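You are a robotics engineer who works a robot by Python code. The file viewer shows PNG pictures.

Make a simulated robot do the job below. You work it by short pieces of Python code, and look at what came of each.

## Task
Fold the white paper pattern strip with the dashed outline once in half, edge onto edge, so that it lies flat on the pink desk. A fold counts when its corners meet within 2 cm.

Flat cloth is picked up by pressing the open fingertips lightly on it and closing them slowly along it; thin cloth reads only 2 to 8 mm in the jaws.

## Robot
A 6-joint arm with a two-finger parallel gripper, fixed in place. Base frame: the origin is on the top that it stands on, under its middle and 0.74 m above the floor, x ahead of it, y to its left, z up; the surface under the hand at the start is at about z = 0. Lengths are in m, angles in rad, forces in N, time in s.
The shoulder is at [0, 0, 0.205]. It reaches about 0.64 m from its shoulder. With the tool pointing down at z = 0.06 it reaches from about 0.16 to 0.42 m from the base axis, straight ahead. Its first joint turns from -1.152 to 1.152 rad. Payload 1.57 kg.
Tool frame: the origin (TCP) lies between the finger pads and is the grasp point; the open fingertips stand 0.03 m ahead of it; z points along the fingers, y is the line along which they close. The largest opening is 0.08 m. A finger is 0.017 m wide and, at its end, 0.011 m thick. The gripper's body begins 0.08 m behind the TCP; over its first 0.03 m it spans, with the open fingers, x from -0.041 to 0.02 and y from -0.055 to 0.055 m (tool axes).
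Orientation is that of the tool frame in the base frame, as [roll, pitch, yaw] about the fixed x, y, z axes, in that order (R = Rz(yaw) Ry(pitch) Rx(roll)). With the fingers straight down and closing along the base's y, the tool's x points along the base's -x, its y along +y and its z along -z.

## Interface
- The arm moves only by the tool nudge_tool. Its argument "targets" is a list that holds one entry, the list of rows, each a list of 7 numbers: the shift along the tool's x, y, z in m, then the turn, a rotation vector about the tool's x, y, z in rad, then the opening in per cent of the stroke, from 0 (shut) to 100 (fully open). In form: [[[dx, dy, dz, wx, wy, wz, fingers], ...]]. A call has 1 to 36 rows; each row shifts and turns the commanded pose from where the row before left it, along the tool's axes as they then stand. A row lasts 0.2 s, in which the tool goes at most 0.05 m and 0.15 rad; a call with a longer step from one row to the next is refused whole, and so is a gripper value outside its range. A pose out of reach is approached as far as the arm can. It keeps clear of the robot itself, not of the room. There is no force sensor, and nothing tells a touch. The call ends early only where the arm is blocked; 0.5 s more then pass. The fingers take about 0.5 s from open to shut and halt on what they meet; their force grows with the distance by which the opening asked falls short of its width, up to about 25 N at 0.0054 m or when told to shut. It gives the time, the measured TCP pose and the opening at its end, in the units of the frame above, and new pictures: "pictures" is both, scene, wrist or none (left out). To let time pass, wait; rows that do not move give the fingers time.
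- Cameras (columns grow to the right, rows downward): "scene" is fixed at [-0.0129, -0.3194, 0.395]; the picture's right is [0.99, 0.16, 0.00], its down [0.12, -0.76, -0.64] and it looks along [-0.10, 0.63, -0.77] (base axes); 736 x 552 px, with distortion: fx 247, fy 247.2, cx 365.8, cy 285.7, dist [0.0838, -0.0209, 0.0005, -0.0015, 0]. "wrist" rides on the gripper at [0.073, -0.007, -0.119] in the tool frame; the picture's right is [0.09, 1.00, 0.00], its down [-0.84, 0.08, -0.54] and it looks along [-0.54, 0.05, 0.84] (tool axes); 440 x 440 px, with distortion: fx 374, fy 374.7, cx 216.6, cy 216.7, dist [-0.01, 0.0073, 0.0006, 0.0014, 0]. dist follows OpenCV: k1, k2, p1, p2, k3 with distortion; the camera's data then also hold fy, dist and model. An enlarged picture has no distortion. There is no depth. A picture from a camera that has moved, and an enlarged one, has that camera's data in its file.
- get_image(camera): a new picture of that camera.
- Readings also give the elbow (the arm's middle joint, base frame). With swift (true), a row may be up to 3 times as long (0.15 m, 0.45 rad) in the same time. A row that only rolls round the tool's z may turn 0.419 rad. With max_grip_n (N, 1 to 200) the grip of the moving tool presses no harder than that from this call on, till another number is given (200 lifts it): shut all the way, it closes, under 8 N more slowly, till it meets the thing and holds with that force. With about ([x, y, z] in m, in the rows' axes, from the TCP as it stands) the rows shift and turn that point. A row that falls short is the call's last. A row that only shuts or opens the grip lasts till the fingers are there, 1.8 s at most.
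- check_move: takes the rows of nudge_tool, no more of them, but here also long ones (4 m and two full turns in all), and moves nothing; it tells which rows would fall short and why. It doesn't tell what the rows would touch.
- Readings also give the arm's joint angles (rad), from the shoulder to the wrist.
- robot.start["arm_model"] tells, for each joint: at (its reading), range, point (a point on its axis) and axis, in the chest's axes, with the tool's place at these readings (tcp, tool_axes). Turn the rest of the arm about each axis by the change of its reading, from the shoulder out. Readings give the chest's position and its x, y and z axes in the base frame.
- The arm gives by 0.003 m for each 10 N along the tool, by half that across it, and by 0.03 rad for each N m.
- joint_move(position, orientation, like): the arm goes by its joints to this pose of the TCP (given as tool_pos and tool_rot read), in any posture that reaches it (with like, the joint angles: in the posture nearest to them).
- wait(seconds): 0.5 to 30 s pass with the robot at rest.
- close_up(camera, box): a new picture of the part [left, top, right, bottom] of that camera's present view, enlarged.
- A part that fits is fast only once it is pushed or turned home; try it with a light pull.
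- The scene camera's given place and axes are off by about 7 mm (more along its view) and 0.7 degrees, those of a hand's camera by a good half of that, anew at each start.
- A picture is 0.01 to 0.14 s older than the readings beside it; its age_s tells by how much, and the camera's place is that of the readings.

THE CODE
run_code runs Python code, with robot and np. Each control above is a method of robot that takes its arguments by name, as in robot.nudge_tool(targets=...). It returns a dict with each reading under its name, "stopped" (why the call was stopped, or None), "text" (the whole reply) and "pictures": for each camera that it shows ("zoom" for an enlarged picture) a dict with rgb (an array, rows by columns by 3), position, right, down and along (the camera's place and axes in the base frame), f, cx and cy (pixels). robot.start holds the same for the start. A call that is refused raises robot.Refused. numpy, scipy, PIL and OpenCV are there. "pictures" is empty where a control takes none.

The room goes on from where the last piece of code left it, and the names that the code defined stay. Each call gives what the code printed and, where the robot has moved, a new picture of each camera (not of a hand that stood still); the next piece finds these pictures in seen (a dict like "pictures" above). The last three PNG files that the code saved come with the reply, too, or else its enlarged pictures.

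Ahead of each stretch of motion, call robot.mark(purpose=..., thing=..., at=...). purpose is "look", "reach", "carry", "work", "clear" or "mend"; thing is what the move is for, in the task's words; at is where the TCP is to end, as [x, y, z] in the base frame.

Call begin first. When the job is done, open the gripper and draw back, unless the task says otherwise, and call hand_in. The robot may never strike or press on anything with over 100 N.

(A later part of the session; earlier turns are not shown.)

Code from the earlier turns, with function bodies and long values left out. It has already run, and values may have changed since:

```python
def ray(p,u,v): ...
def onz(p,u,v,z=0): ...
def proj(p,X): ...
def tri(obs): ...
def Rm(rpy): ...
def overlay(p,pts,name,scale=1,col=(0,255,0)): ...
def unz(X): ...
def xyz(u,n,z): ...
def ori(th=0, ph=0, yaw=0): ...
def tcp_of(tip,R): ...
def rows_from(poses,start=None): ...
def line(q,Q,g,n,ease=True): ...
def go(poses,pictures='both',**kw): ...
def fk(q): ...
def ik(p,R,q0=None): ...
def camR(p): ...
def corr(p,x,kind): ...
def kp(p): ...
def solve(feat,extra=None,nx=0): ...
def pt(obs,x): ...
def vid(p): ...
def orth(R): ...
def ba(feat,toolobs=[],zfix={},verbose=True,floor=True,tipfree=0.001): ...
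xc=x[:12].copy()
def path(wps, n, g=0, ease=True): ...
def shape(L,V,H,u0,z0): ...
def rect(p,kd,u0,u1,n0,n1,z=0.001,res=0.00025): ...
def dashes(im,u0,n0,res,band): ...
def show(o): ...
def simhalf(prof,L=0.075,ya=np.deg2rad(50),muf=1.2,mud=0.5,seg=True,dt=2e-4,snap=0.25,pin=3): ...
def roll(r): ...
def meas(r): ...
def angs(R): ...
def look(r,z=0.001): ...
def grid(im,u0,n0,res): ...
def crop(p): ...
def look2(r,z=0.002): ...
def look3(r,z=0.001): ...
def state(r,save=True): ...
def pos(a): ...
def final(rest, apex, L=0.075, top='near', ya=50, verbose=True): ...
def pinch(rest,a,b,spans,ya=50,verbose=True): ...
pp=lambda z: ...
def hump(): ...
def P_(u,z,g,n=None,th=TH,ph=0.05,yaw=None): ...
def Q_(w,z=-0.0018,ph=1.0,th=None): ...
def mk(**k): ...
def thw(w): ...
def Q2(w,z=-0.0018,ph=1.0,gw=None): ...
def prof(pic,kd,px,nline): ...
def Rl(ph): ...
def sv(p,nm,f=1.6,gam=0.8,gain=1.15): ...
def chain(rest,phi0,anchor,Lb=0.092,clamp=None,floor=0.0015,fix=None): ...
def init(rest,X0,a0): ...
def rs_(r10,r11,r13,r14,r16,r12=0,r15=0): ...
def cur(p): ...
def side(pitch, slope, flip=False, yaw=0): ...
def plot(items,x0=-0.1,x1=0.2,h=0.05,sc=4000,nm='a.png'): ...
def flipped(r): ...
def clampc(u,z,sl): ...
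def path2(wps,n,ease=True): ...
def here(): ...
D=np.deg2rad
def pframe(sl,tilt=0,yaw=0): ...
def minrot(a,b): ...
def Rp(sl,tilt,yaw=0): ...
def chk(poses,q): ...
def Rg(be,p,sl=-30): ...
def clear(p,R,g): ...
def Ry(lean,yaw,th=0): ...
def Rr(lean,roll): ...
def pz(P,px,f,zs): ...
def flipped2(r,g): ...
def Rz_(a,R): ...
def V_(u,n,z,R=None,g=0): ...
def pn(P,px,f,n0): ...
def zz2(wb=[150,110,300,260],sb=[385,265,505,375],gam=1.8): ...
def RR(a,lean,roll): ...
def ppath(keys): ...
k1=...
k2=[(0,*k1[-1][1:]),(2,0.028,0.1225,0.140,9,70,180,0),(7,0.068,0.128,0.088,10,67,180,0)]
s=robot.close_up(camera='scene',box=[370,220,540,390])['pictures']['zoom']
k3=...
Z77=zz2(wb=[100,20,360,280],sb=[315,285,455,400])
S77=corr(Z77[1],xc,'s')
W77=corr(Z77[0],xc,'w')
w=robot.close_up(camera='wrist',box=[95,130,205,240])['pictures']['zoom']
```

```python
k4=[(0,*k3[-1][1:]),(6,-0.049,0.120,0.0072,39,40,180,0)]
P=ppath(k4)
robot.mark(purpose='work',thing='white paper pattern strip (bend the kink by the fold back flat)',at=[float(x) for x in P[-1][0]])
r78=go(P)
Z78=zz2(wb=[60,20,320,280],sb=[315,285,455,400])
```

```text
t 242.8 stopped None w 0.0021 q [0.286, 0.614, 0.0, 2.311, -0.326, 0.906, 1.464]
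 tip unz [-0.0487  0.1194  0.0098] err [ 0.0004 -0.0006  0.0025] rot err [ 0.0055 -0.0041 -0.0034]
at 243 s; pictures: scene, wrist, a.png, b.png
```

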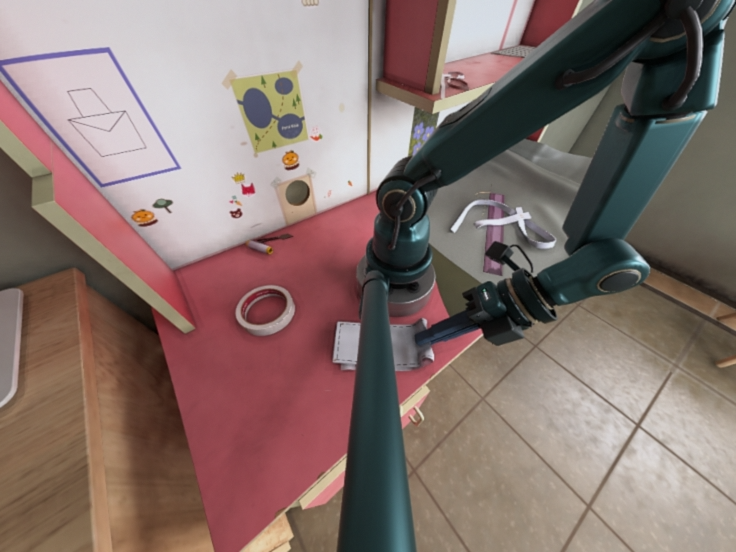

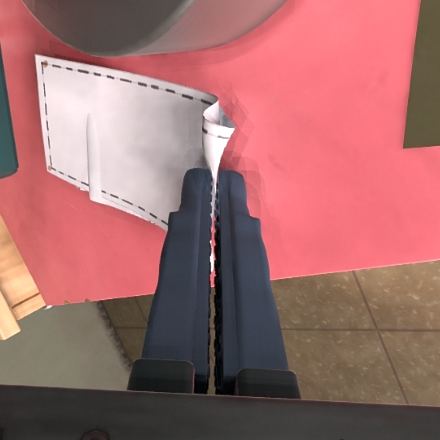

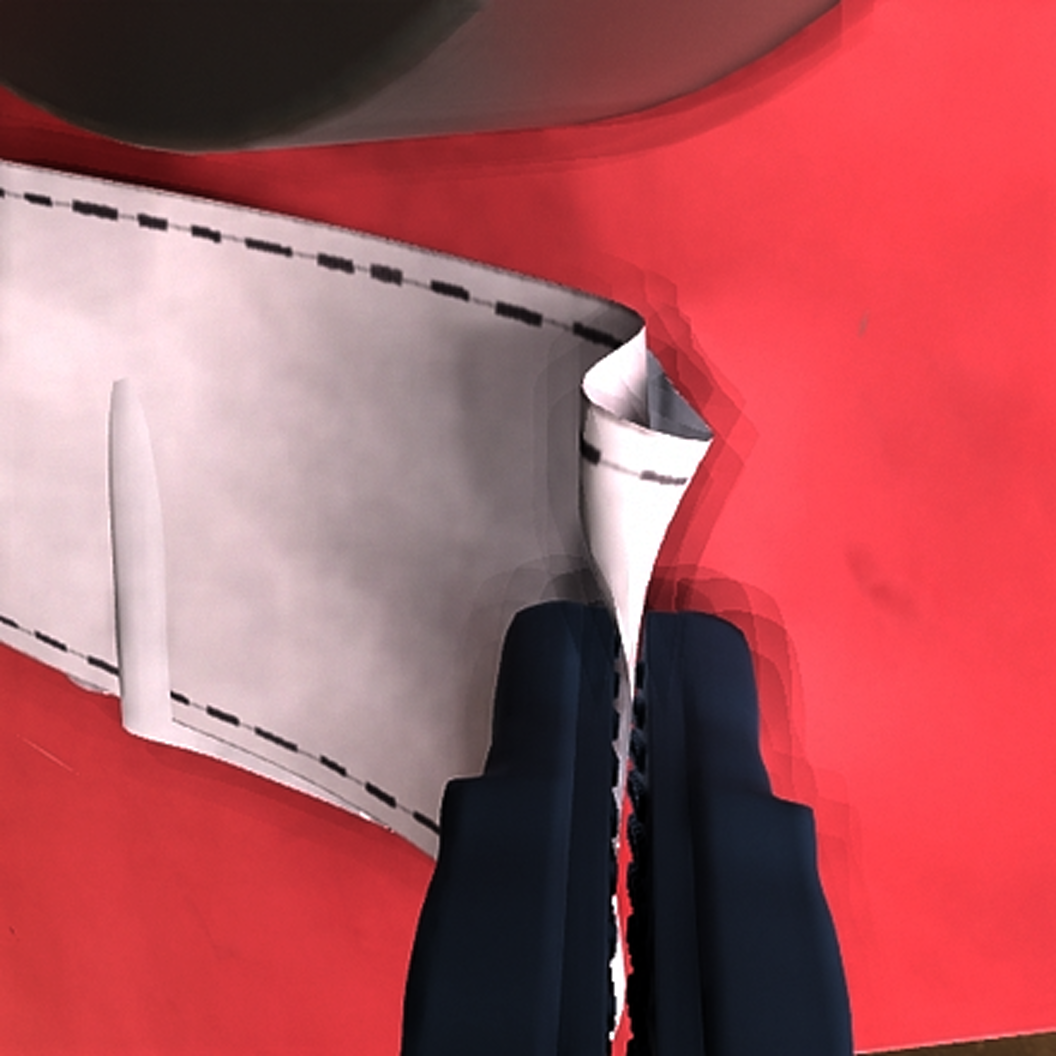

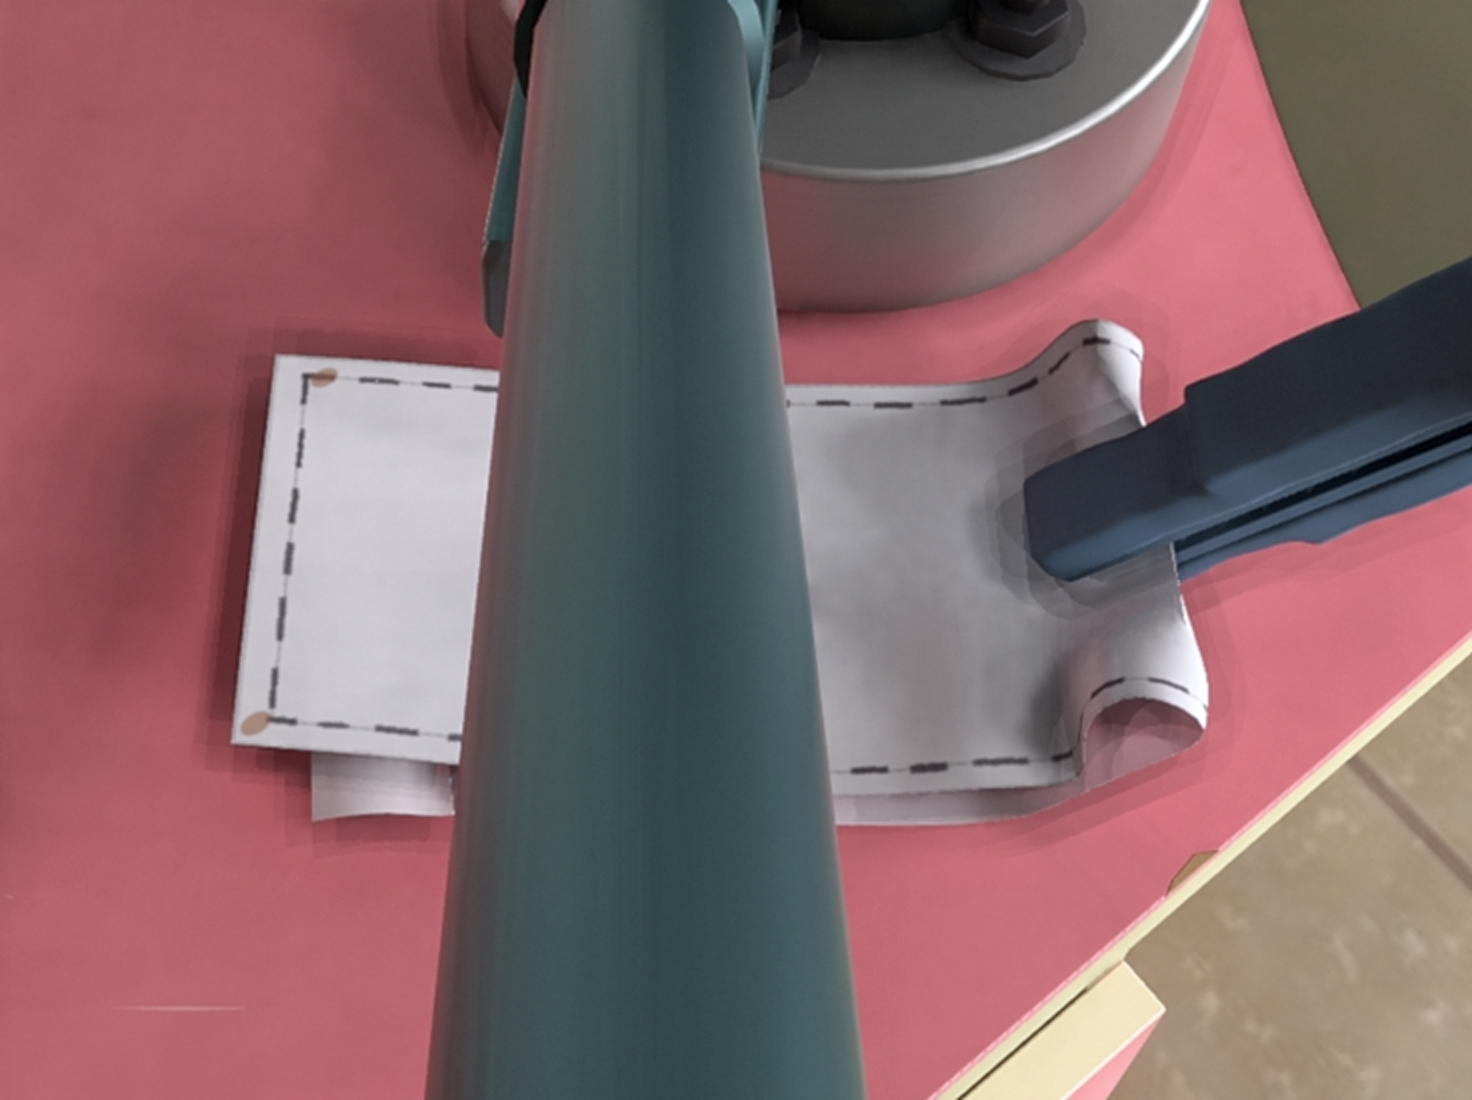

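```python
k5=[(0,*k4[-1][1:]),(5,-0.051,0.1175,0.0115,35,57,180,0)]
P=ppath(k5);p,R=P[-1][0],P[-1][1]
P+=[(p-R[:,1]*0.004,R,12),(p-R[:,1]*0.009,R,25),(p-R[:,1]*0.009,R,25)]
robot.mark(purpose='clear',thing='white paper pattern strip',at=[float(x) for x in P[-1][0]])
r79=go(P)
Z79=zz2(wb=[60,20,320,280],sb=[315,285,455,400])
```

```text
t 244.5 stopped None w 0.0202 q [0.175, 0.848, 0.0, 2.119, -0.325, 1.162, 1.508]
 tip unz [-0.054   0.1137  0.0219] err [ 0.0011 -0.001   0.0027] rot err [ 0.0038 -0.0017  0.0037]
at 245 s; pictures: scene, wrist, a.png, b.png
```

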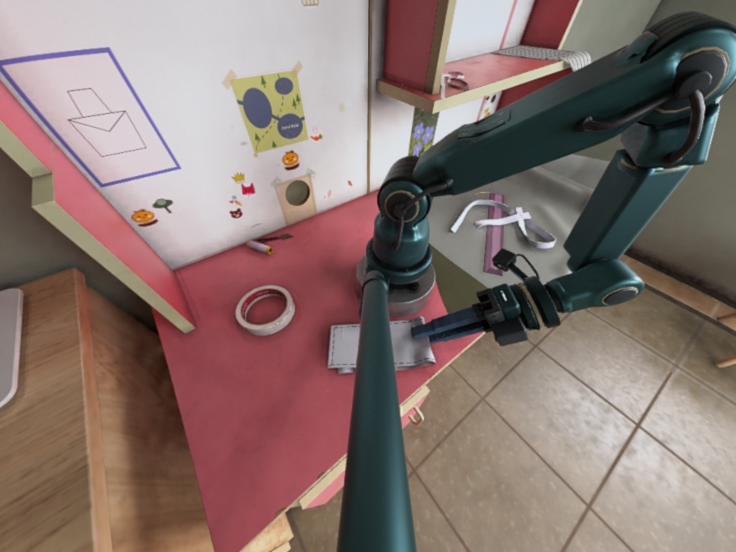

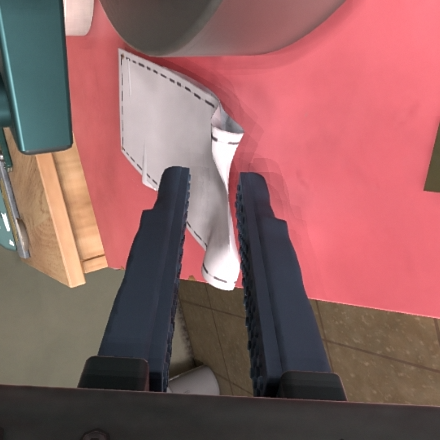

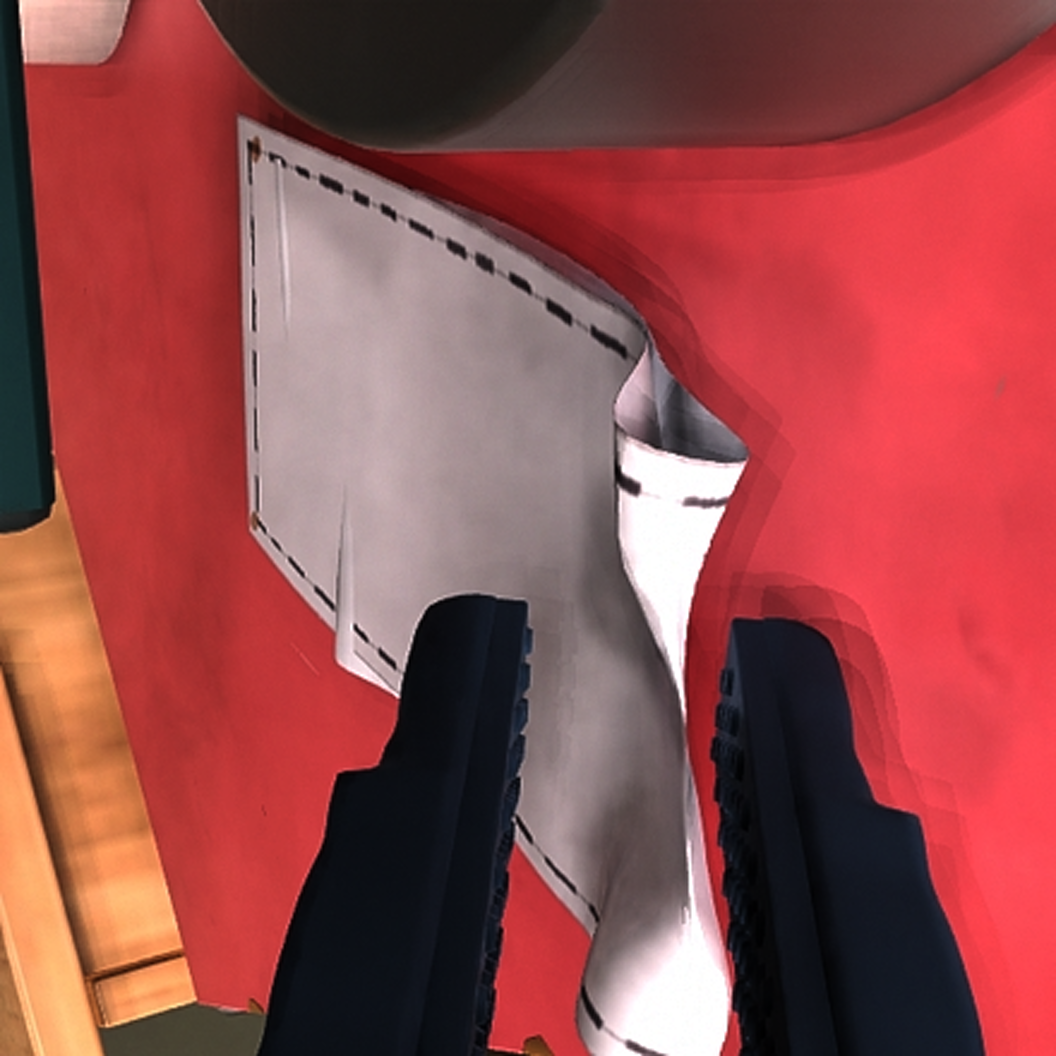

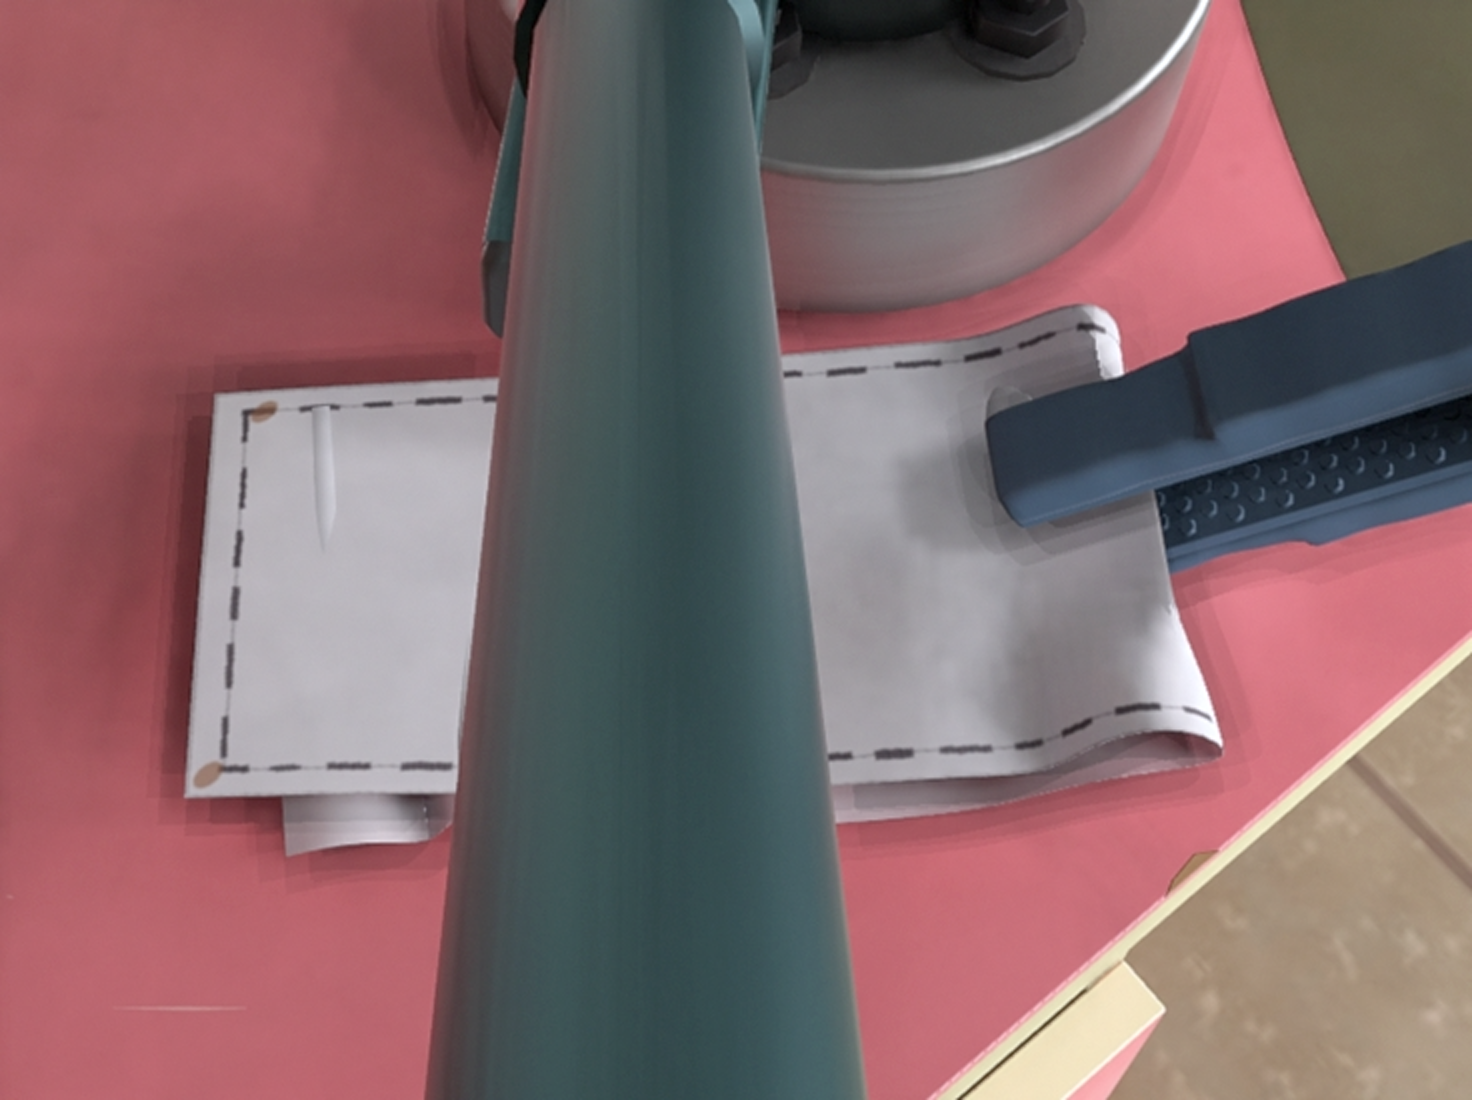

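```python
s8=robot.close_up(camera='scene',box=[318,315,368,382])['pictures']['zoom'];sv(s8,'a.png',f=1.8,gam=0.85,gain=1.15)
w8=robot.close_up(camera='wrist',box=[100,40,200,200])['pictures']['zoom'];sv(w8,'b.png',f=2.4,gam=1.4,gain=1.0)
S79=corr(Z79[1],xc,'s');W79=corr(Z79[0],xc,'w')
for nm,ps,pw in [('nearM',(214,394),(238,116)),('nearP',(185,797),(248,530)),('pokeM',(320,406),(278,158)),('foldM',(1112,312),(746,460))]:
    X,e=tri([(S79,ps[0]/2,ps[1]/2),(W79,pw[0]/2.4,pw[1]/2.4)]);print(nm,unz(X).round(4),round(e[0]*1000,1))
print('farP',pz(S79,(287,856),2,[0.001,0.005,0.01]))
```

```text
nearM [-0.1548  0.0053  0.0091] 2.2
nearP [-0.1984  0.0661  0.0107] 2.7
pokeM [-0.1408  0.019   0.0097] 2.5
foldM [-0.0212  0.0979  0.0242] 0.1
farP [array([-0.1895,  0.0835,  0.001 ]), array([-0.19  ,  0.0849,  0.005 ]), array([-0.1906,  0.0866,  0.01  ])]
at 245 s; pictures: a.png, b.png
```

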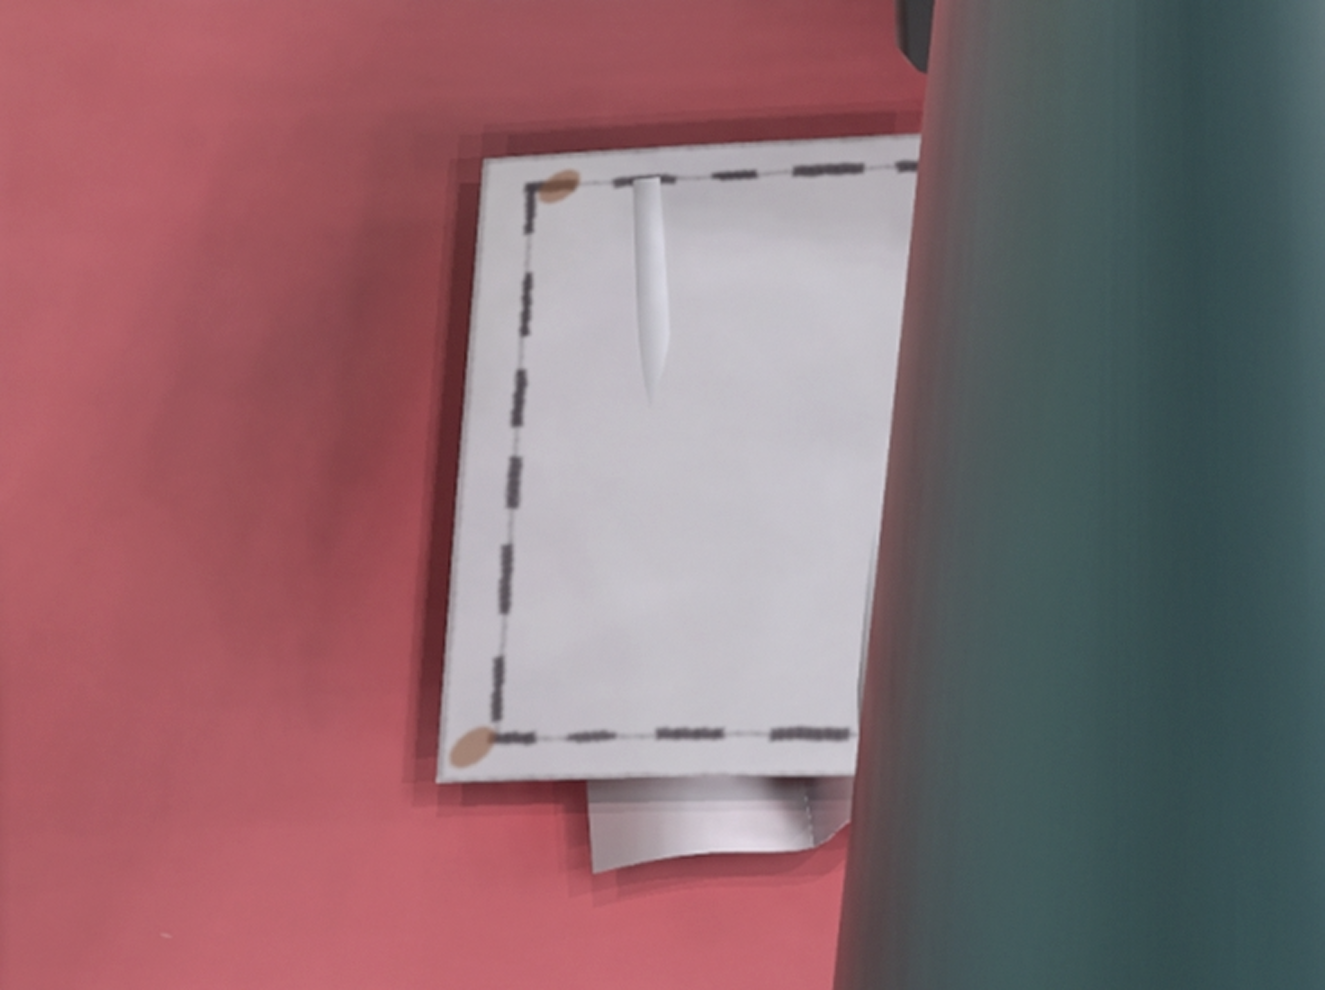

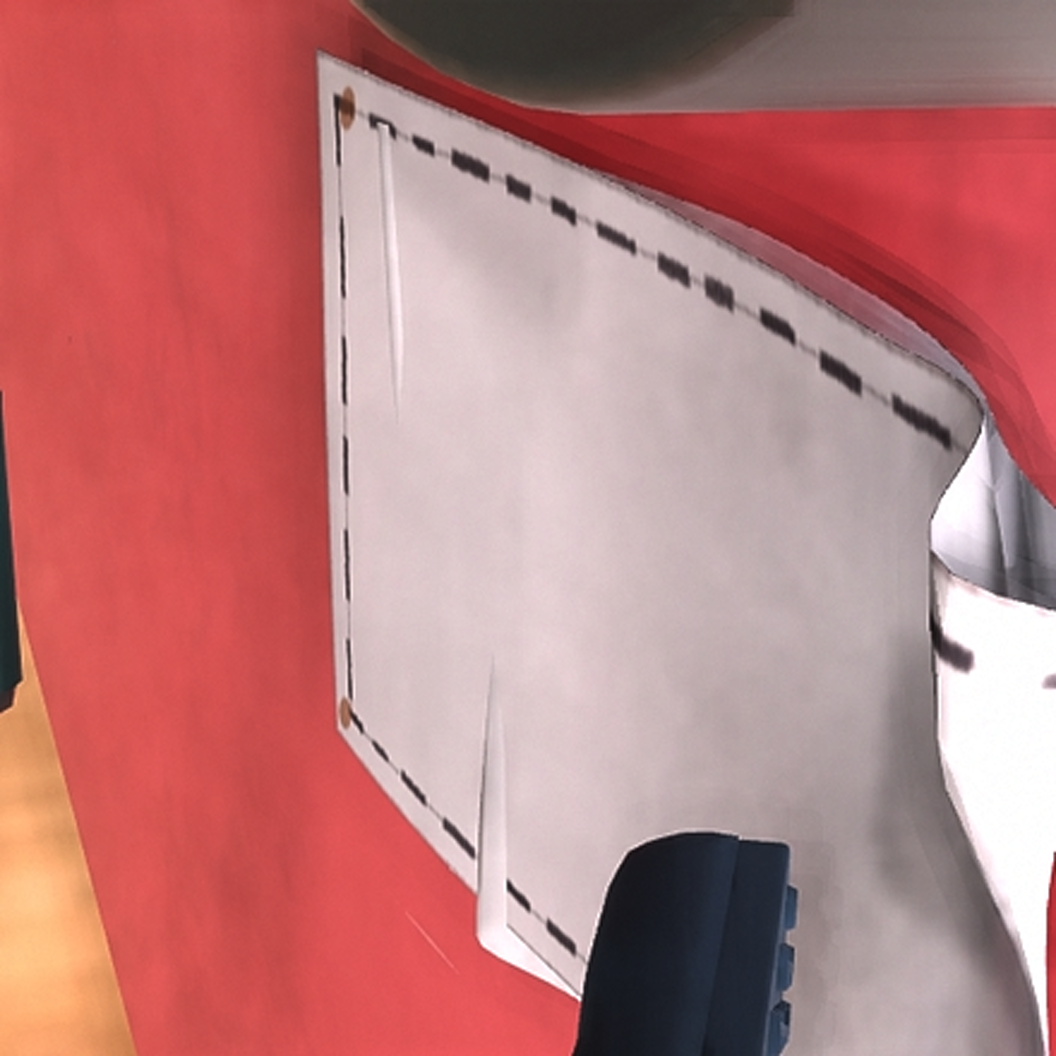

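```python
t0=unz(here()[0]);print(t0)
bb=np.array([np.cos(D(35)),np.sin(D(35))])
def kk(i,s,z,le,g): return (i,*(t0[:2]+s*bb),z,35,le,180,g)
k6=[(0,*t0,35,57,180,25),kk(3,0.012,0.0165,48,25),kk(6,0.030,0.0165,42,25),kk(9,0.044,0.030,36,25)]
P=ppath(k6)
for p,R,g in P:
    t=p+0.03*R[:,2];print(unz(t+0.010*R[:,1]).round(4),unz(t+0.021*R[:,1]).round(4))
robot.mark(purpose='clear',thing='white paper pattern strip',at=[float(x) for x in P[-1][0]])
r80=go(P)
Z80=zz2(wb=[20,0,300,280],sb=[315,285,455,400])
```

```text
[-0.055   0.1147  0.019 ]
[-0.0474  0.12    0.0098] [-0.0421  0.1238  0.0009]
[-0.0437  0.1226  0.0091] [-0.038   0.1266  0.0006]
[-0.0397  0.1254  0.0091] [-0.0337  0.1296  0.0009]
[-0.0349  0.1288  0.0093] [-0.0286  0.1332  0.0014]
[-0.0294  0.1326  0.0096] [-0.0229  0.1372  0.0019]
[-0.0244  0.1362  0.0098] [-0.0177  0.1408  0.0024]
[-0.02    0.1392  0.0121] [-0.0131  0.144   0.005 ]
[-0.016   0.142   0.0173] [-0.0089  0.147   0.0106]
[-0.0123  0.1446  0.0241] [-0.0051  0.1497  0.0177]
t 246.8 stopped None w 0.0202 q [0.197, 0.503, 0.0, 2.22, -0.258, 1.028, 1.396]
 tip unz [-0.0194  0.14    0.0331] err [-0.0004  0.0001  0.0031] rot err [-0.0017 -0.0013  0.0016]
at 247 s; pictures: scene, wrist, a.png, b.png
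```

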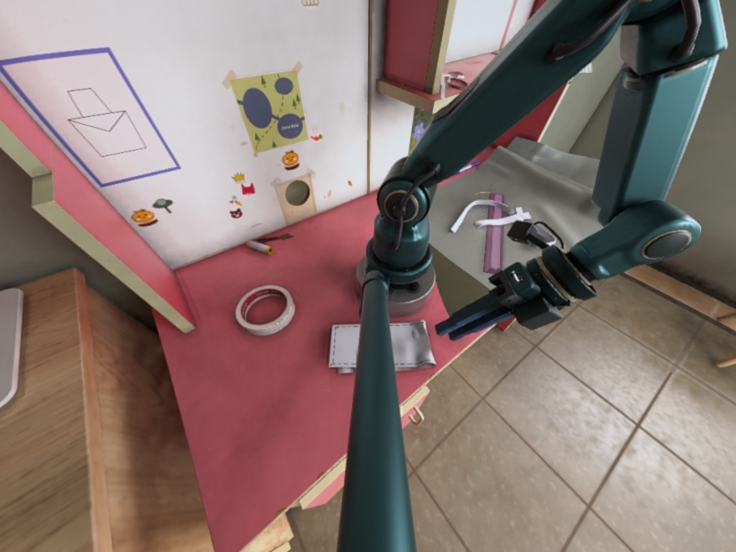

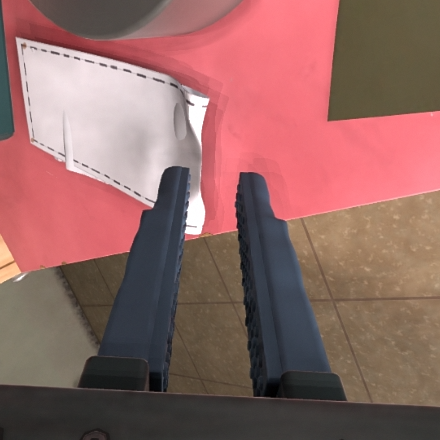

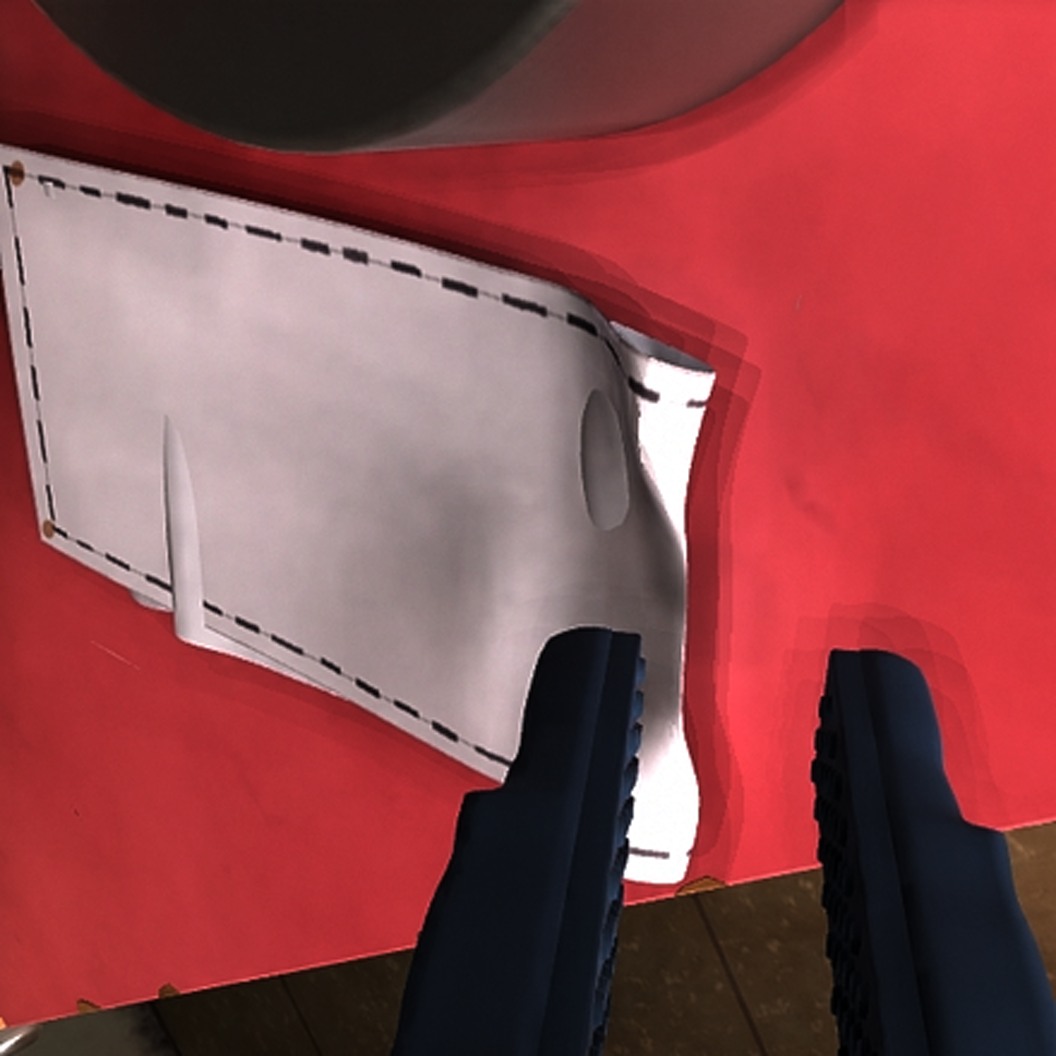

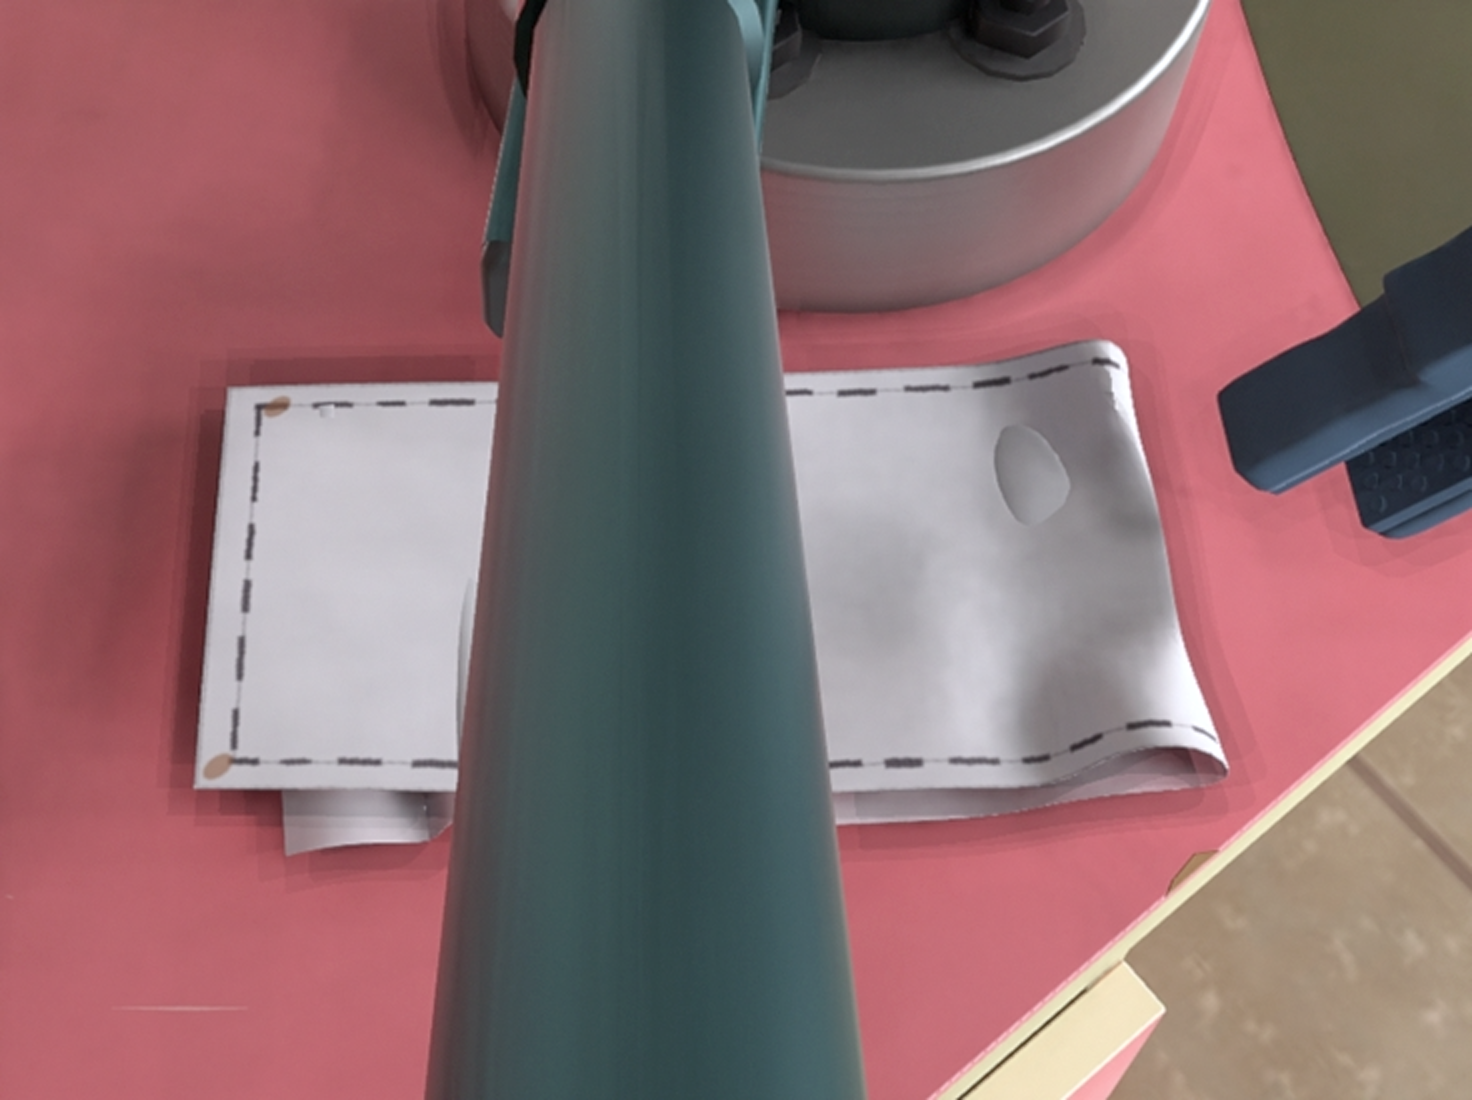

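```python
S80=corr(Z80[1],xc,'s')
w9=robot.close_up(camera='wrist',box=[5,30,155,190])['pictures']['zoom'];sv(w9,'a.png',f=2.4,gam=1.4,gain=1.0)
w10=robot.close_up(camera='wrist',box=[160,170,240,250])['pictures']['zoom'];sv(w10,'b.png',f=2.0,gam=2.2,gain=1.0)
s10=robot.close_up(camera='scene',box=[405,345,445,380])['pictures']['zoom'];sv(s10,'c.png',f=1.6,gam=0.85,gain=1.1)
W80=corr(Z80[0],xc,'w')
G={}
for nm,ps,pw in [('nearP',(195,788),(42,540)),('farP',(287,856),(133,597)),('foldP',(1227,773),(686,878)),('foldM',(1122,352),(715,373))]:
    X,e=tri([(S80,ps[0]/2,ps[1]/2),(W80,pw[0]/2.4,pw[1]/2.4)]);G[nm]=unz(X);print(nm,unz(X).round(4),round(e[0]*1000,1))
for z in (0.001,0.005,0.009,0.013): print(z,pz(S80,(195,788),2,[z]),pz(S80,(287,856),2,[z]),pz(S80,(228,387),2,[z]),'| w',pz(W80,(42,540),2.4,[z]),pz(W80,(133,597),2.4,[z]))
```

```text
nearP [-0.1966  0.067   0.0107] 1.6
farP [-0.1896  0.0834  0.0023] 0.5
foldP [-0.0611  0.1662  0.0105] 0.8
foldM [-0.0185  0.1015  0.0116] 0.5
0.001 [array([-0.1955,  0.0649,  0.001 ])] [array([-0.1895,  0.0835,  0.001 ])] [array([-0.1508,  0.0037,  0.001 ])] | w [array([-0.2172,  0.0615,  0.001 ])] [array([-0.1925,  0.0825,  0.001 ])]
0.005 [array([-0.196 ,  0.0664,  0.005 ])] [array([-0.19  ,  0.0849,  0.005 ])] [array([-0.1517,  0.0059,  0.005 ])] | w [array([-0.2092,  0.0631,  0.005 ])] [array([-0.185 ,  0.0835,  0.005 ])]
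0.009 [array([-0.1964,  0.068 ,  0.009 ])] [array([-0.1905,  0.0862,  0.009 ])] [array([-0.1526,  0.0081,  0.009 ])] | w [array([-0.2011,  0.0647,  0.009 ])] [array([-0.1776,  0.0846,  0.009 ])]
0.013 [array([-0.1969,  0.0696,  0.013 ])] [array([-0.191 ,  0.0876,  0.013 ])] [array([-0.1535,  0.0103,  0.013 ])] | w [array([-0.1931,  0.0663,  0.013 ])] [array([-0.1702,  0.0856,  0.013 ])]
at 247 s; pictures: a.png, b.png, c.png
```

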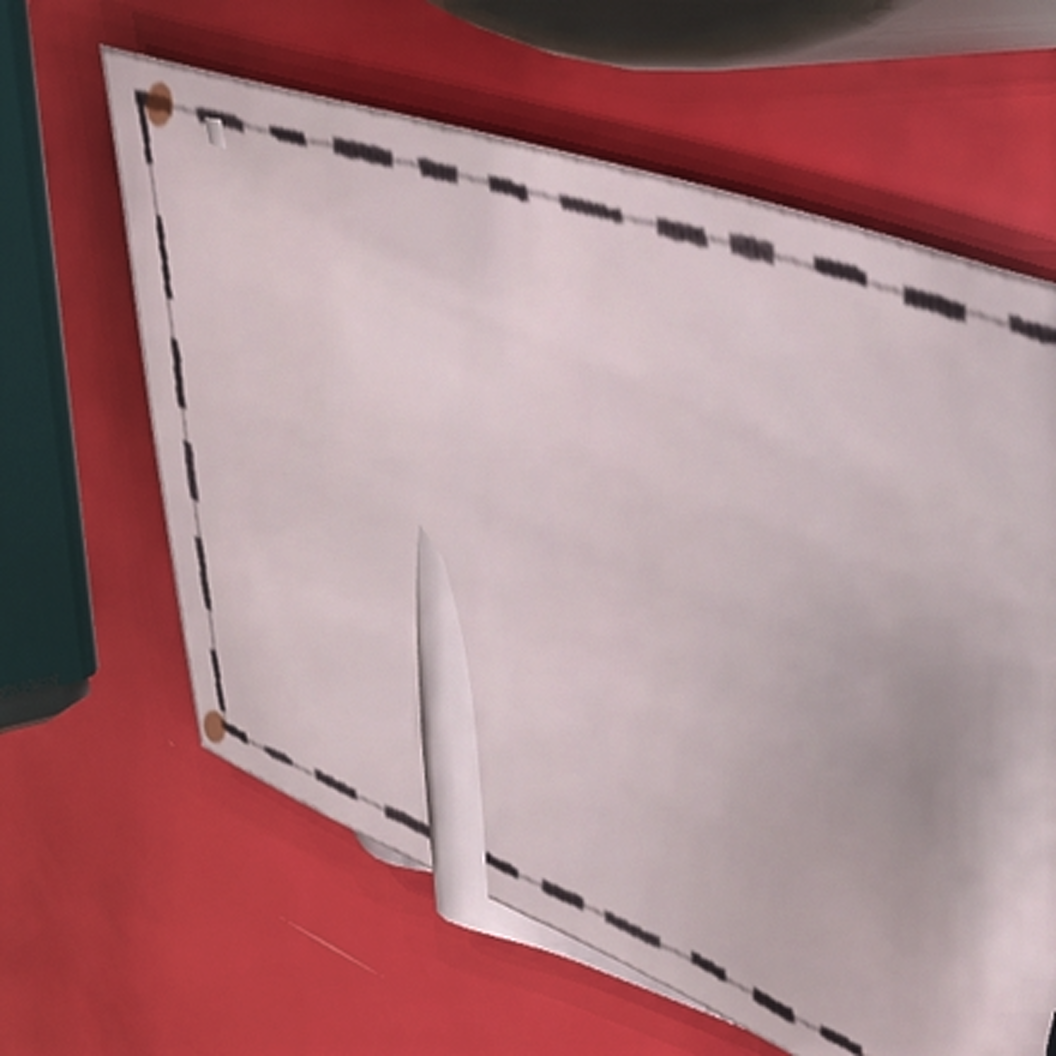

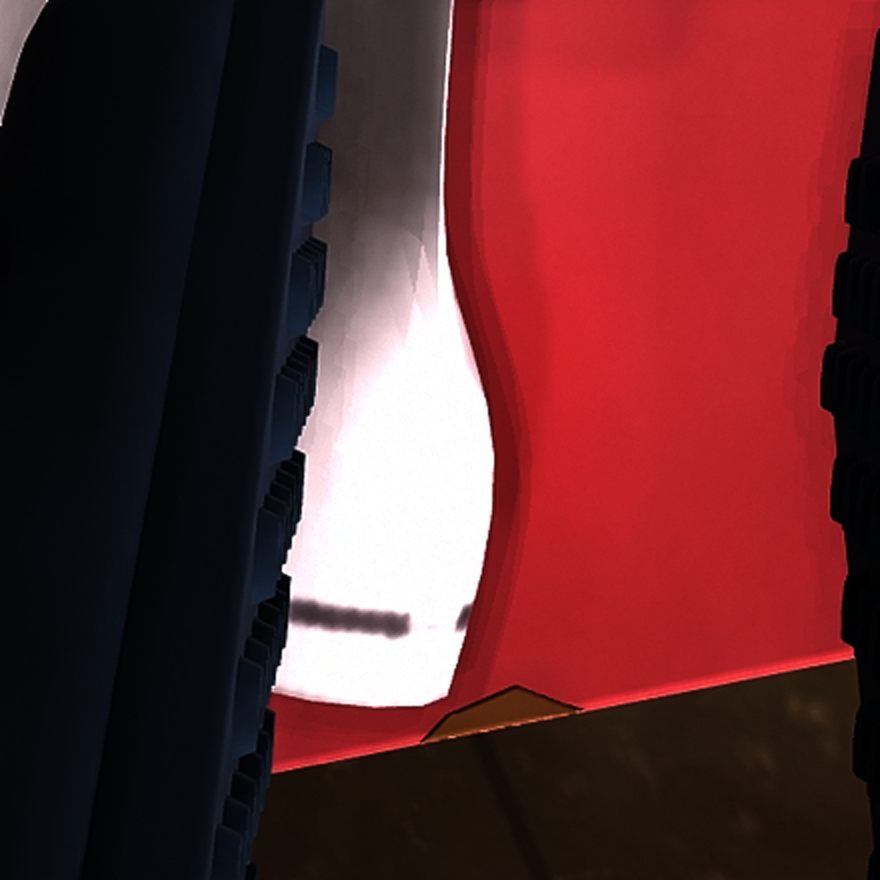

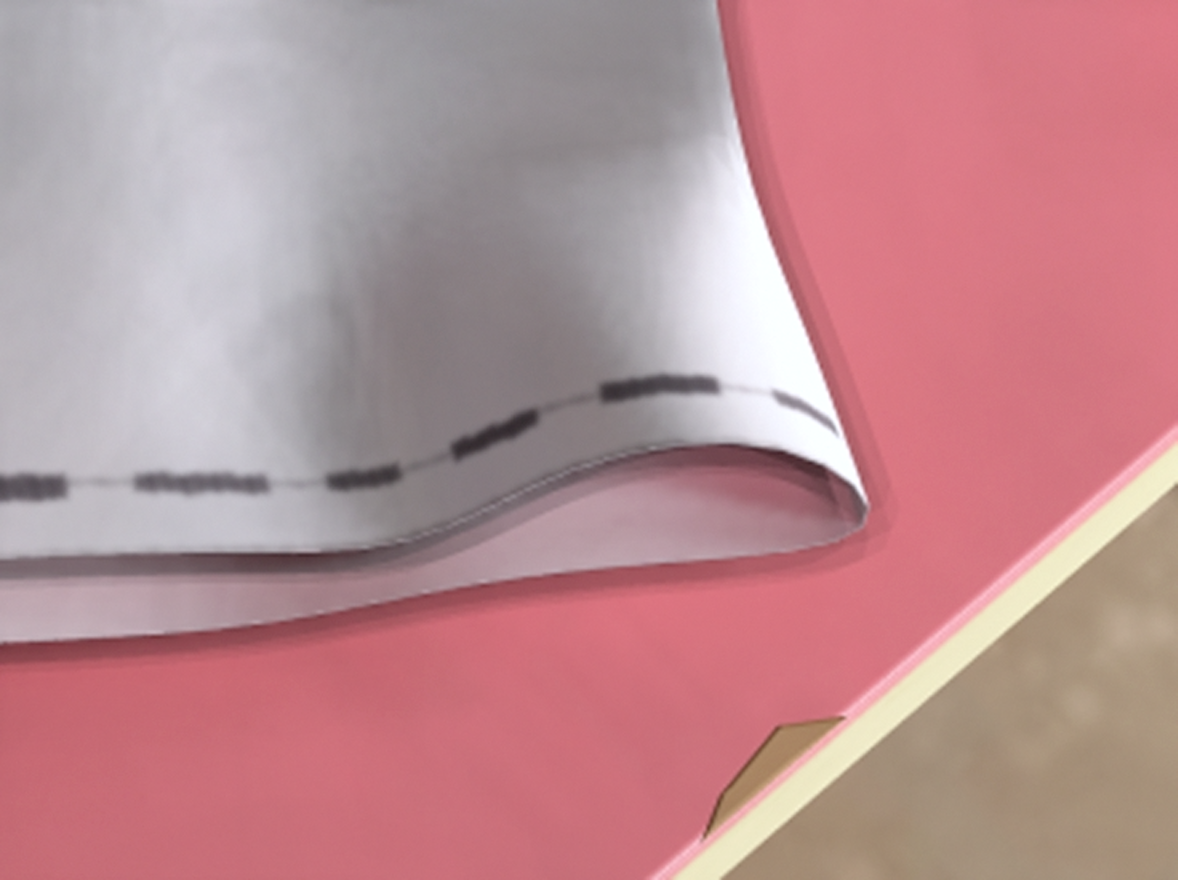

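```python
S10=corr(s10,xc,'s');W10=corr(w10,xc,'w')
A_=37.5;bv=np.array([np.cos(D(A_)),np.sin(D(A_))]);lv=np.array([-np.sin(D(A_)),np.cos(D(A_))])
def blz(X): X=unz(X) ;return np.array([X[:2]@bv,X[:2]@lv,X[2]])
def from_bl(b_,l_,z): return xyz(*(b_*bv+l_*lv),z)
for nm,ps,pw in [('dashA out',(718,385),(408,628)),('dashB in',(777,398),(460,622)),('apex',(866,520),(447,697))]:
    X,e=tri([(S10,ps[0]/1.6,ps[1]/1.6),(W10,pw[0]/2,pw[1]/2)]);print(nm,blz(X).round(4),round(e[0]*1000,1))
def pl(P,px,f,l0):
    o,d=ray(P,px[0]/f,px[1]/f);L=xyz(*lv,0);return blz(o+d*(l0-o@L)/(d@L)).round(4)
for l0 in (0.167,0.169):
    print(l0,[tuple(map(float,pl(S10,px,1.6,l0)[[0,2]])) for px in [(200,553),(350,552),(450,520),(550,477),(650,449),(720,443),(800,462),(850,492),(867,517),(840,542),(780,555),(550,577),(200,632)]])
print('foldM',blz(xyz(*G['foldM'])),'foldP',blz(xyz(*G['foldP'])))
```

```text
dashA out [0.0473 0.1636 0.0119] 2.7
dashB in [0.0504 0.1632 0.0105] 1.7
apex [0.0525 0.1695 0.0108] 0.9
0.167 [(0.0144, -0.0038), (0.0239, -0.0033), (0.0294, 0.0022), (0.0344, 0.0095), (0.0397, 0.0141), (0.0438, 0.0152), (0.0494, 0.0123), (0.0535, 0.0076), (0.0555, 0.0036), (0.0547, -0.0006), (0.0513, -0.003), (0.0374, -0.0072), (0.0163, -0.0176)]
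0.169 [(0.0135, 0.0014), (0.0229, 0.0018), (0.0283, 0.0073), (0.0332, 0.0145), (0.0384, 0.0191), (0.0425, 0.0201), (0.048, 0.0173), (0.0521, 0.0127), (0.054, 0.0087), (0.0532, 0.0045), (0.0499, 0.0022), (0.0362, -0.0019), (0.0154, -0.0122)]
foldM [0.0471 0.0918 0.0116] foldP [0.0527 0.169  0.0105]
at 247 s; pictures: none, as the robot has not moved
```

```python
def bk(i,b_,l_,z,le,g,a_=A_): return (i,*(b_*bv+l_*lv),z,a_,le,180,g)
k7=[(0,*k6[-1][1:]),bk(3,0.060,0.143,0.032,23,34,36.3),bk(7,0.0495,0.1605,0.024,10,40)]
P=ppath(k7);P=[(p,R,g) for (p,R,_),g in zip(P,[25,30,35,40,40,40,40])]
Pd=ppath([(0,*k7[-1][1:]),bk(3,0.0465,0.1605,0.005,10,40)])
print(robot.check_move(targets=[rows_from(P+Pd)])['text'],ik(Pd[-1][0],Pd[-1][1],r80['joint angles']).round(2))
p,R,_=Pd[-1]
pole=[xyz(-0.1,0.057,0.11),xyz(-0.21,0.19,0.21)]
def dseg(X):
    a0_,b0_=pole;t=np.clip((X-a0_)@(b0_-a0_)/((b0_-a0_)@(b0_-a0_)),0,1);return np.linalg.norm(X-a0_-t*(b0_-a0_))
print([round(dseg(p+R@np.array(c_)),3) for c_ in [(-0.041,-0.055,-0.08),(0.02,-0.055,-0.08),(0.02,-0.055,-0.11),(0.073,-0.04,-0.119),(0.1,-0.04,-0.119),(-0.06,-0.04,-0.11)]])
```

```text
every row is in reach [ 0.72  0.27  0.    2.54 -0.3   0.46  0.99]
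[np.float64(0.069), np.float64(0.058), np.float64(0.066), np.float64(0.093), np.float64(0.102), np.float64(0.083)]
at 247 s; pictures: scene, wrist
```

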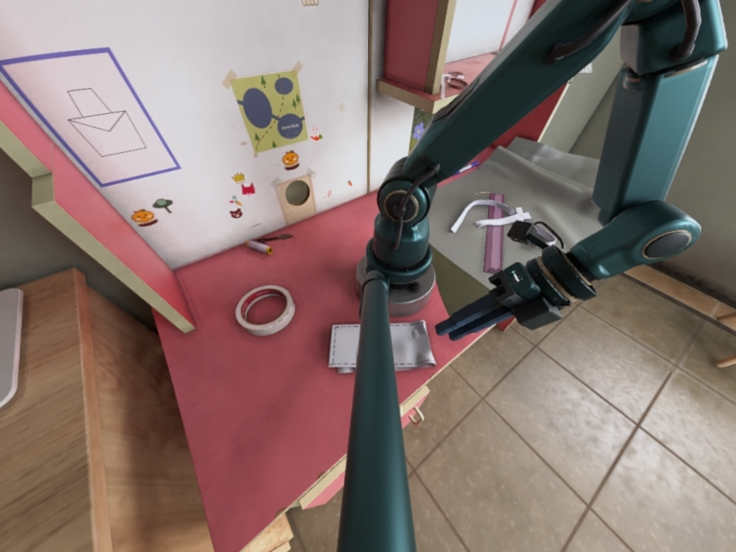

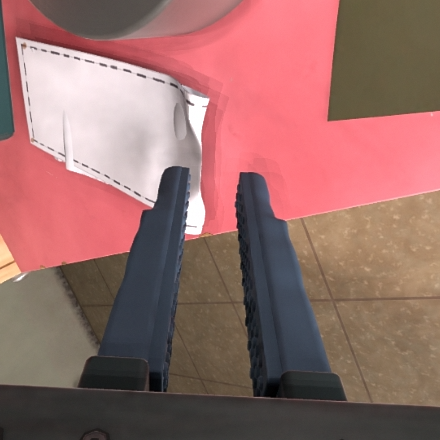

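```python
robot.mark(purpose='work',thing='white paper pattern strip (trim the outer end of the crease so the corners meet)',at=[float(x) for x in Pd[-1][0]])
r81=go(P)
Z81=zz2(wb=[140,110,290,260],sb=[315,285,455,400])
```

```text
t 248.7 stopped None w 0.0318 q [0.7, 0.182, 0.0, 2.492, -0.234, 0.595, 0.935]
 tip unz [-0.0594  0.1575  0.0265] err [-0.0009 -0.0001  0.0025] rot err [ 0.0001 -0.003   0.0005]
at 249 s; pictures: scene, wrist, a.png, b.png
```

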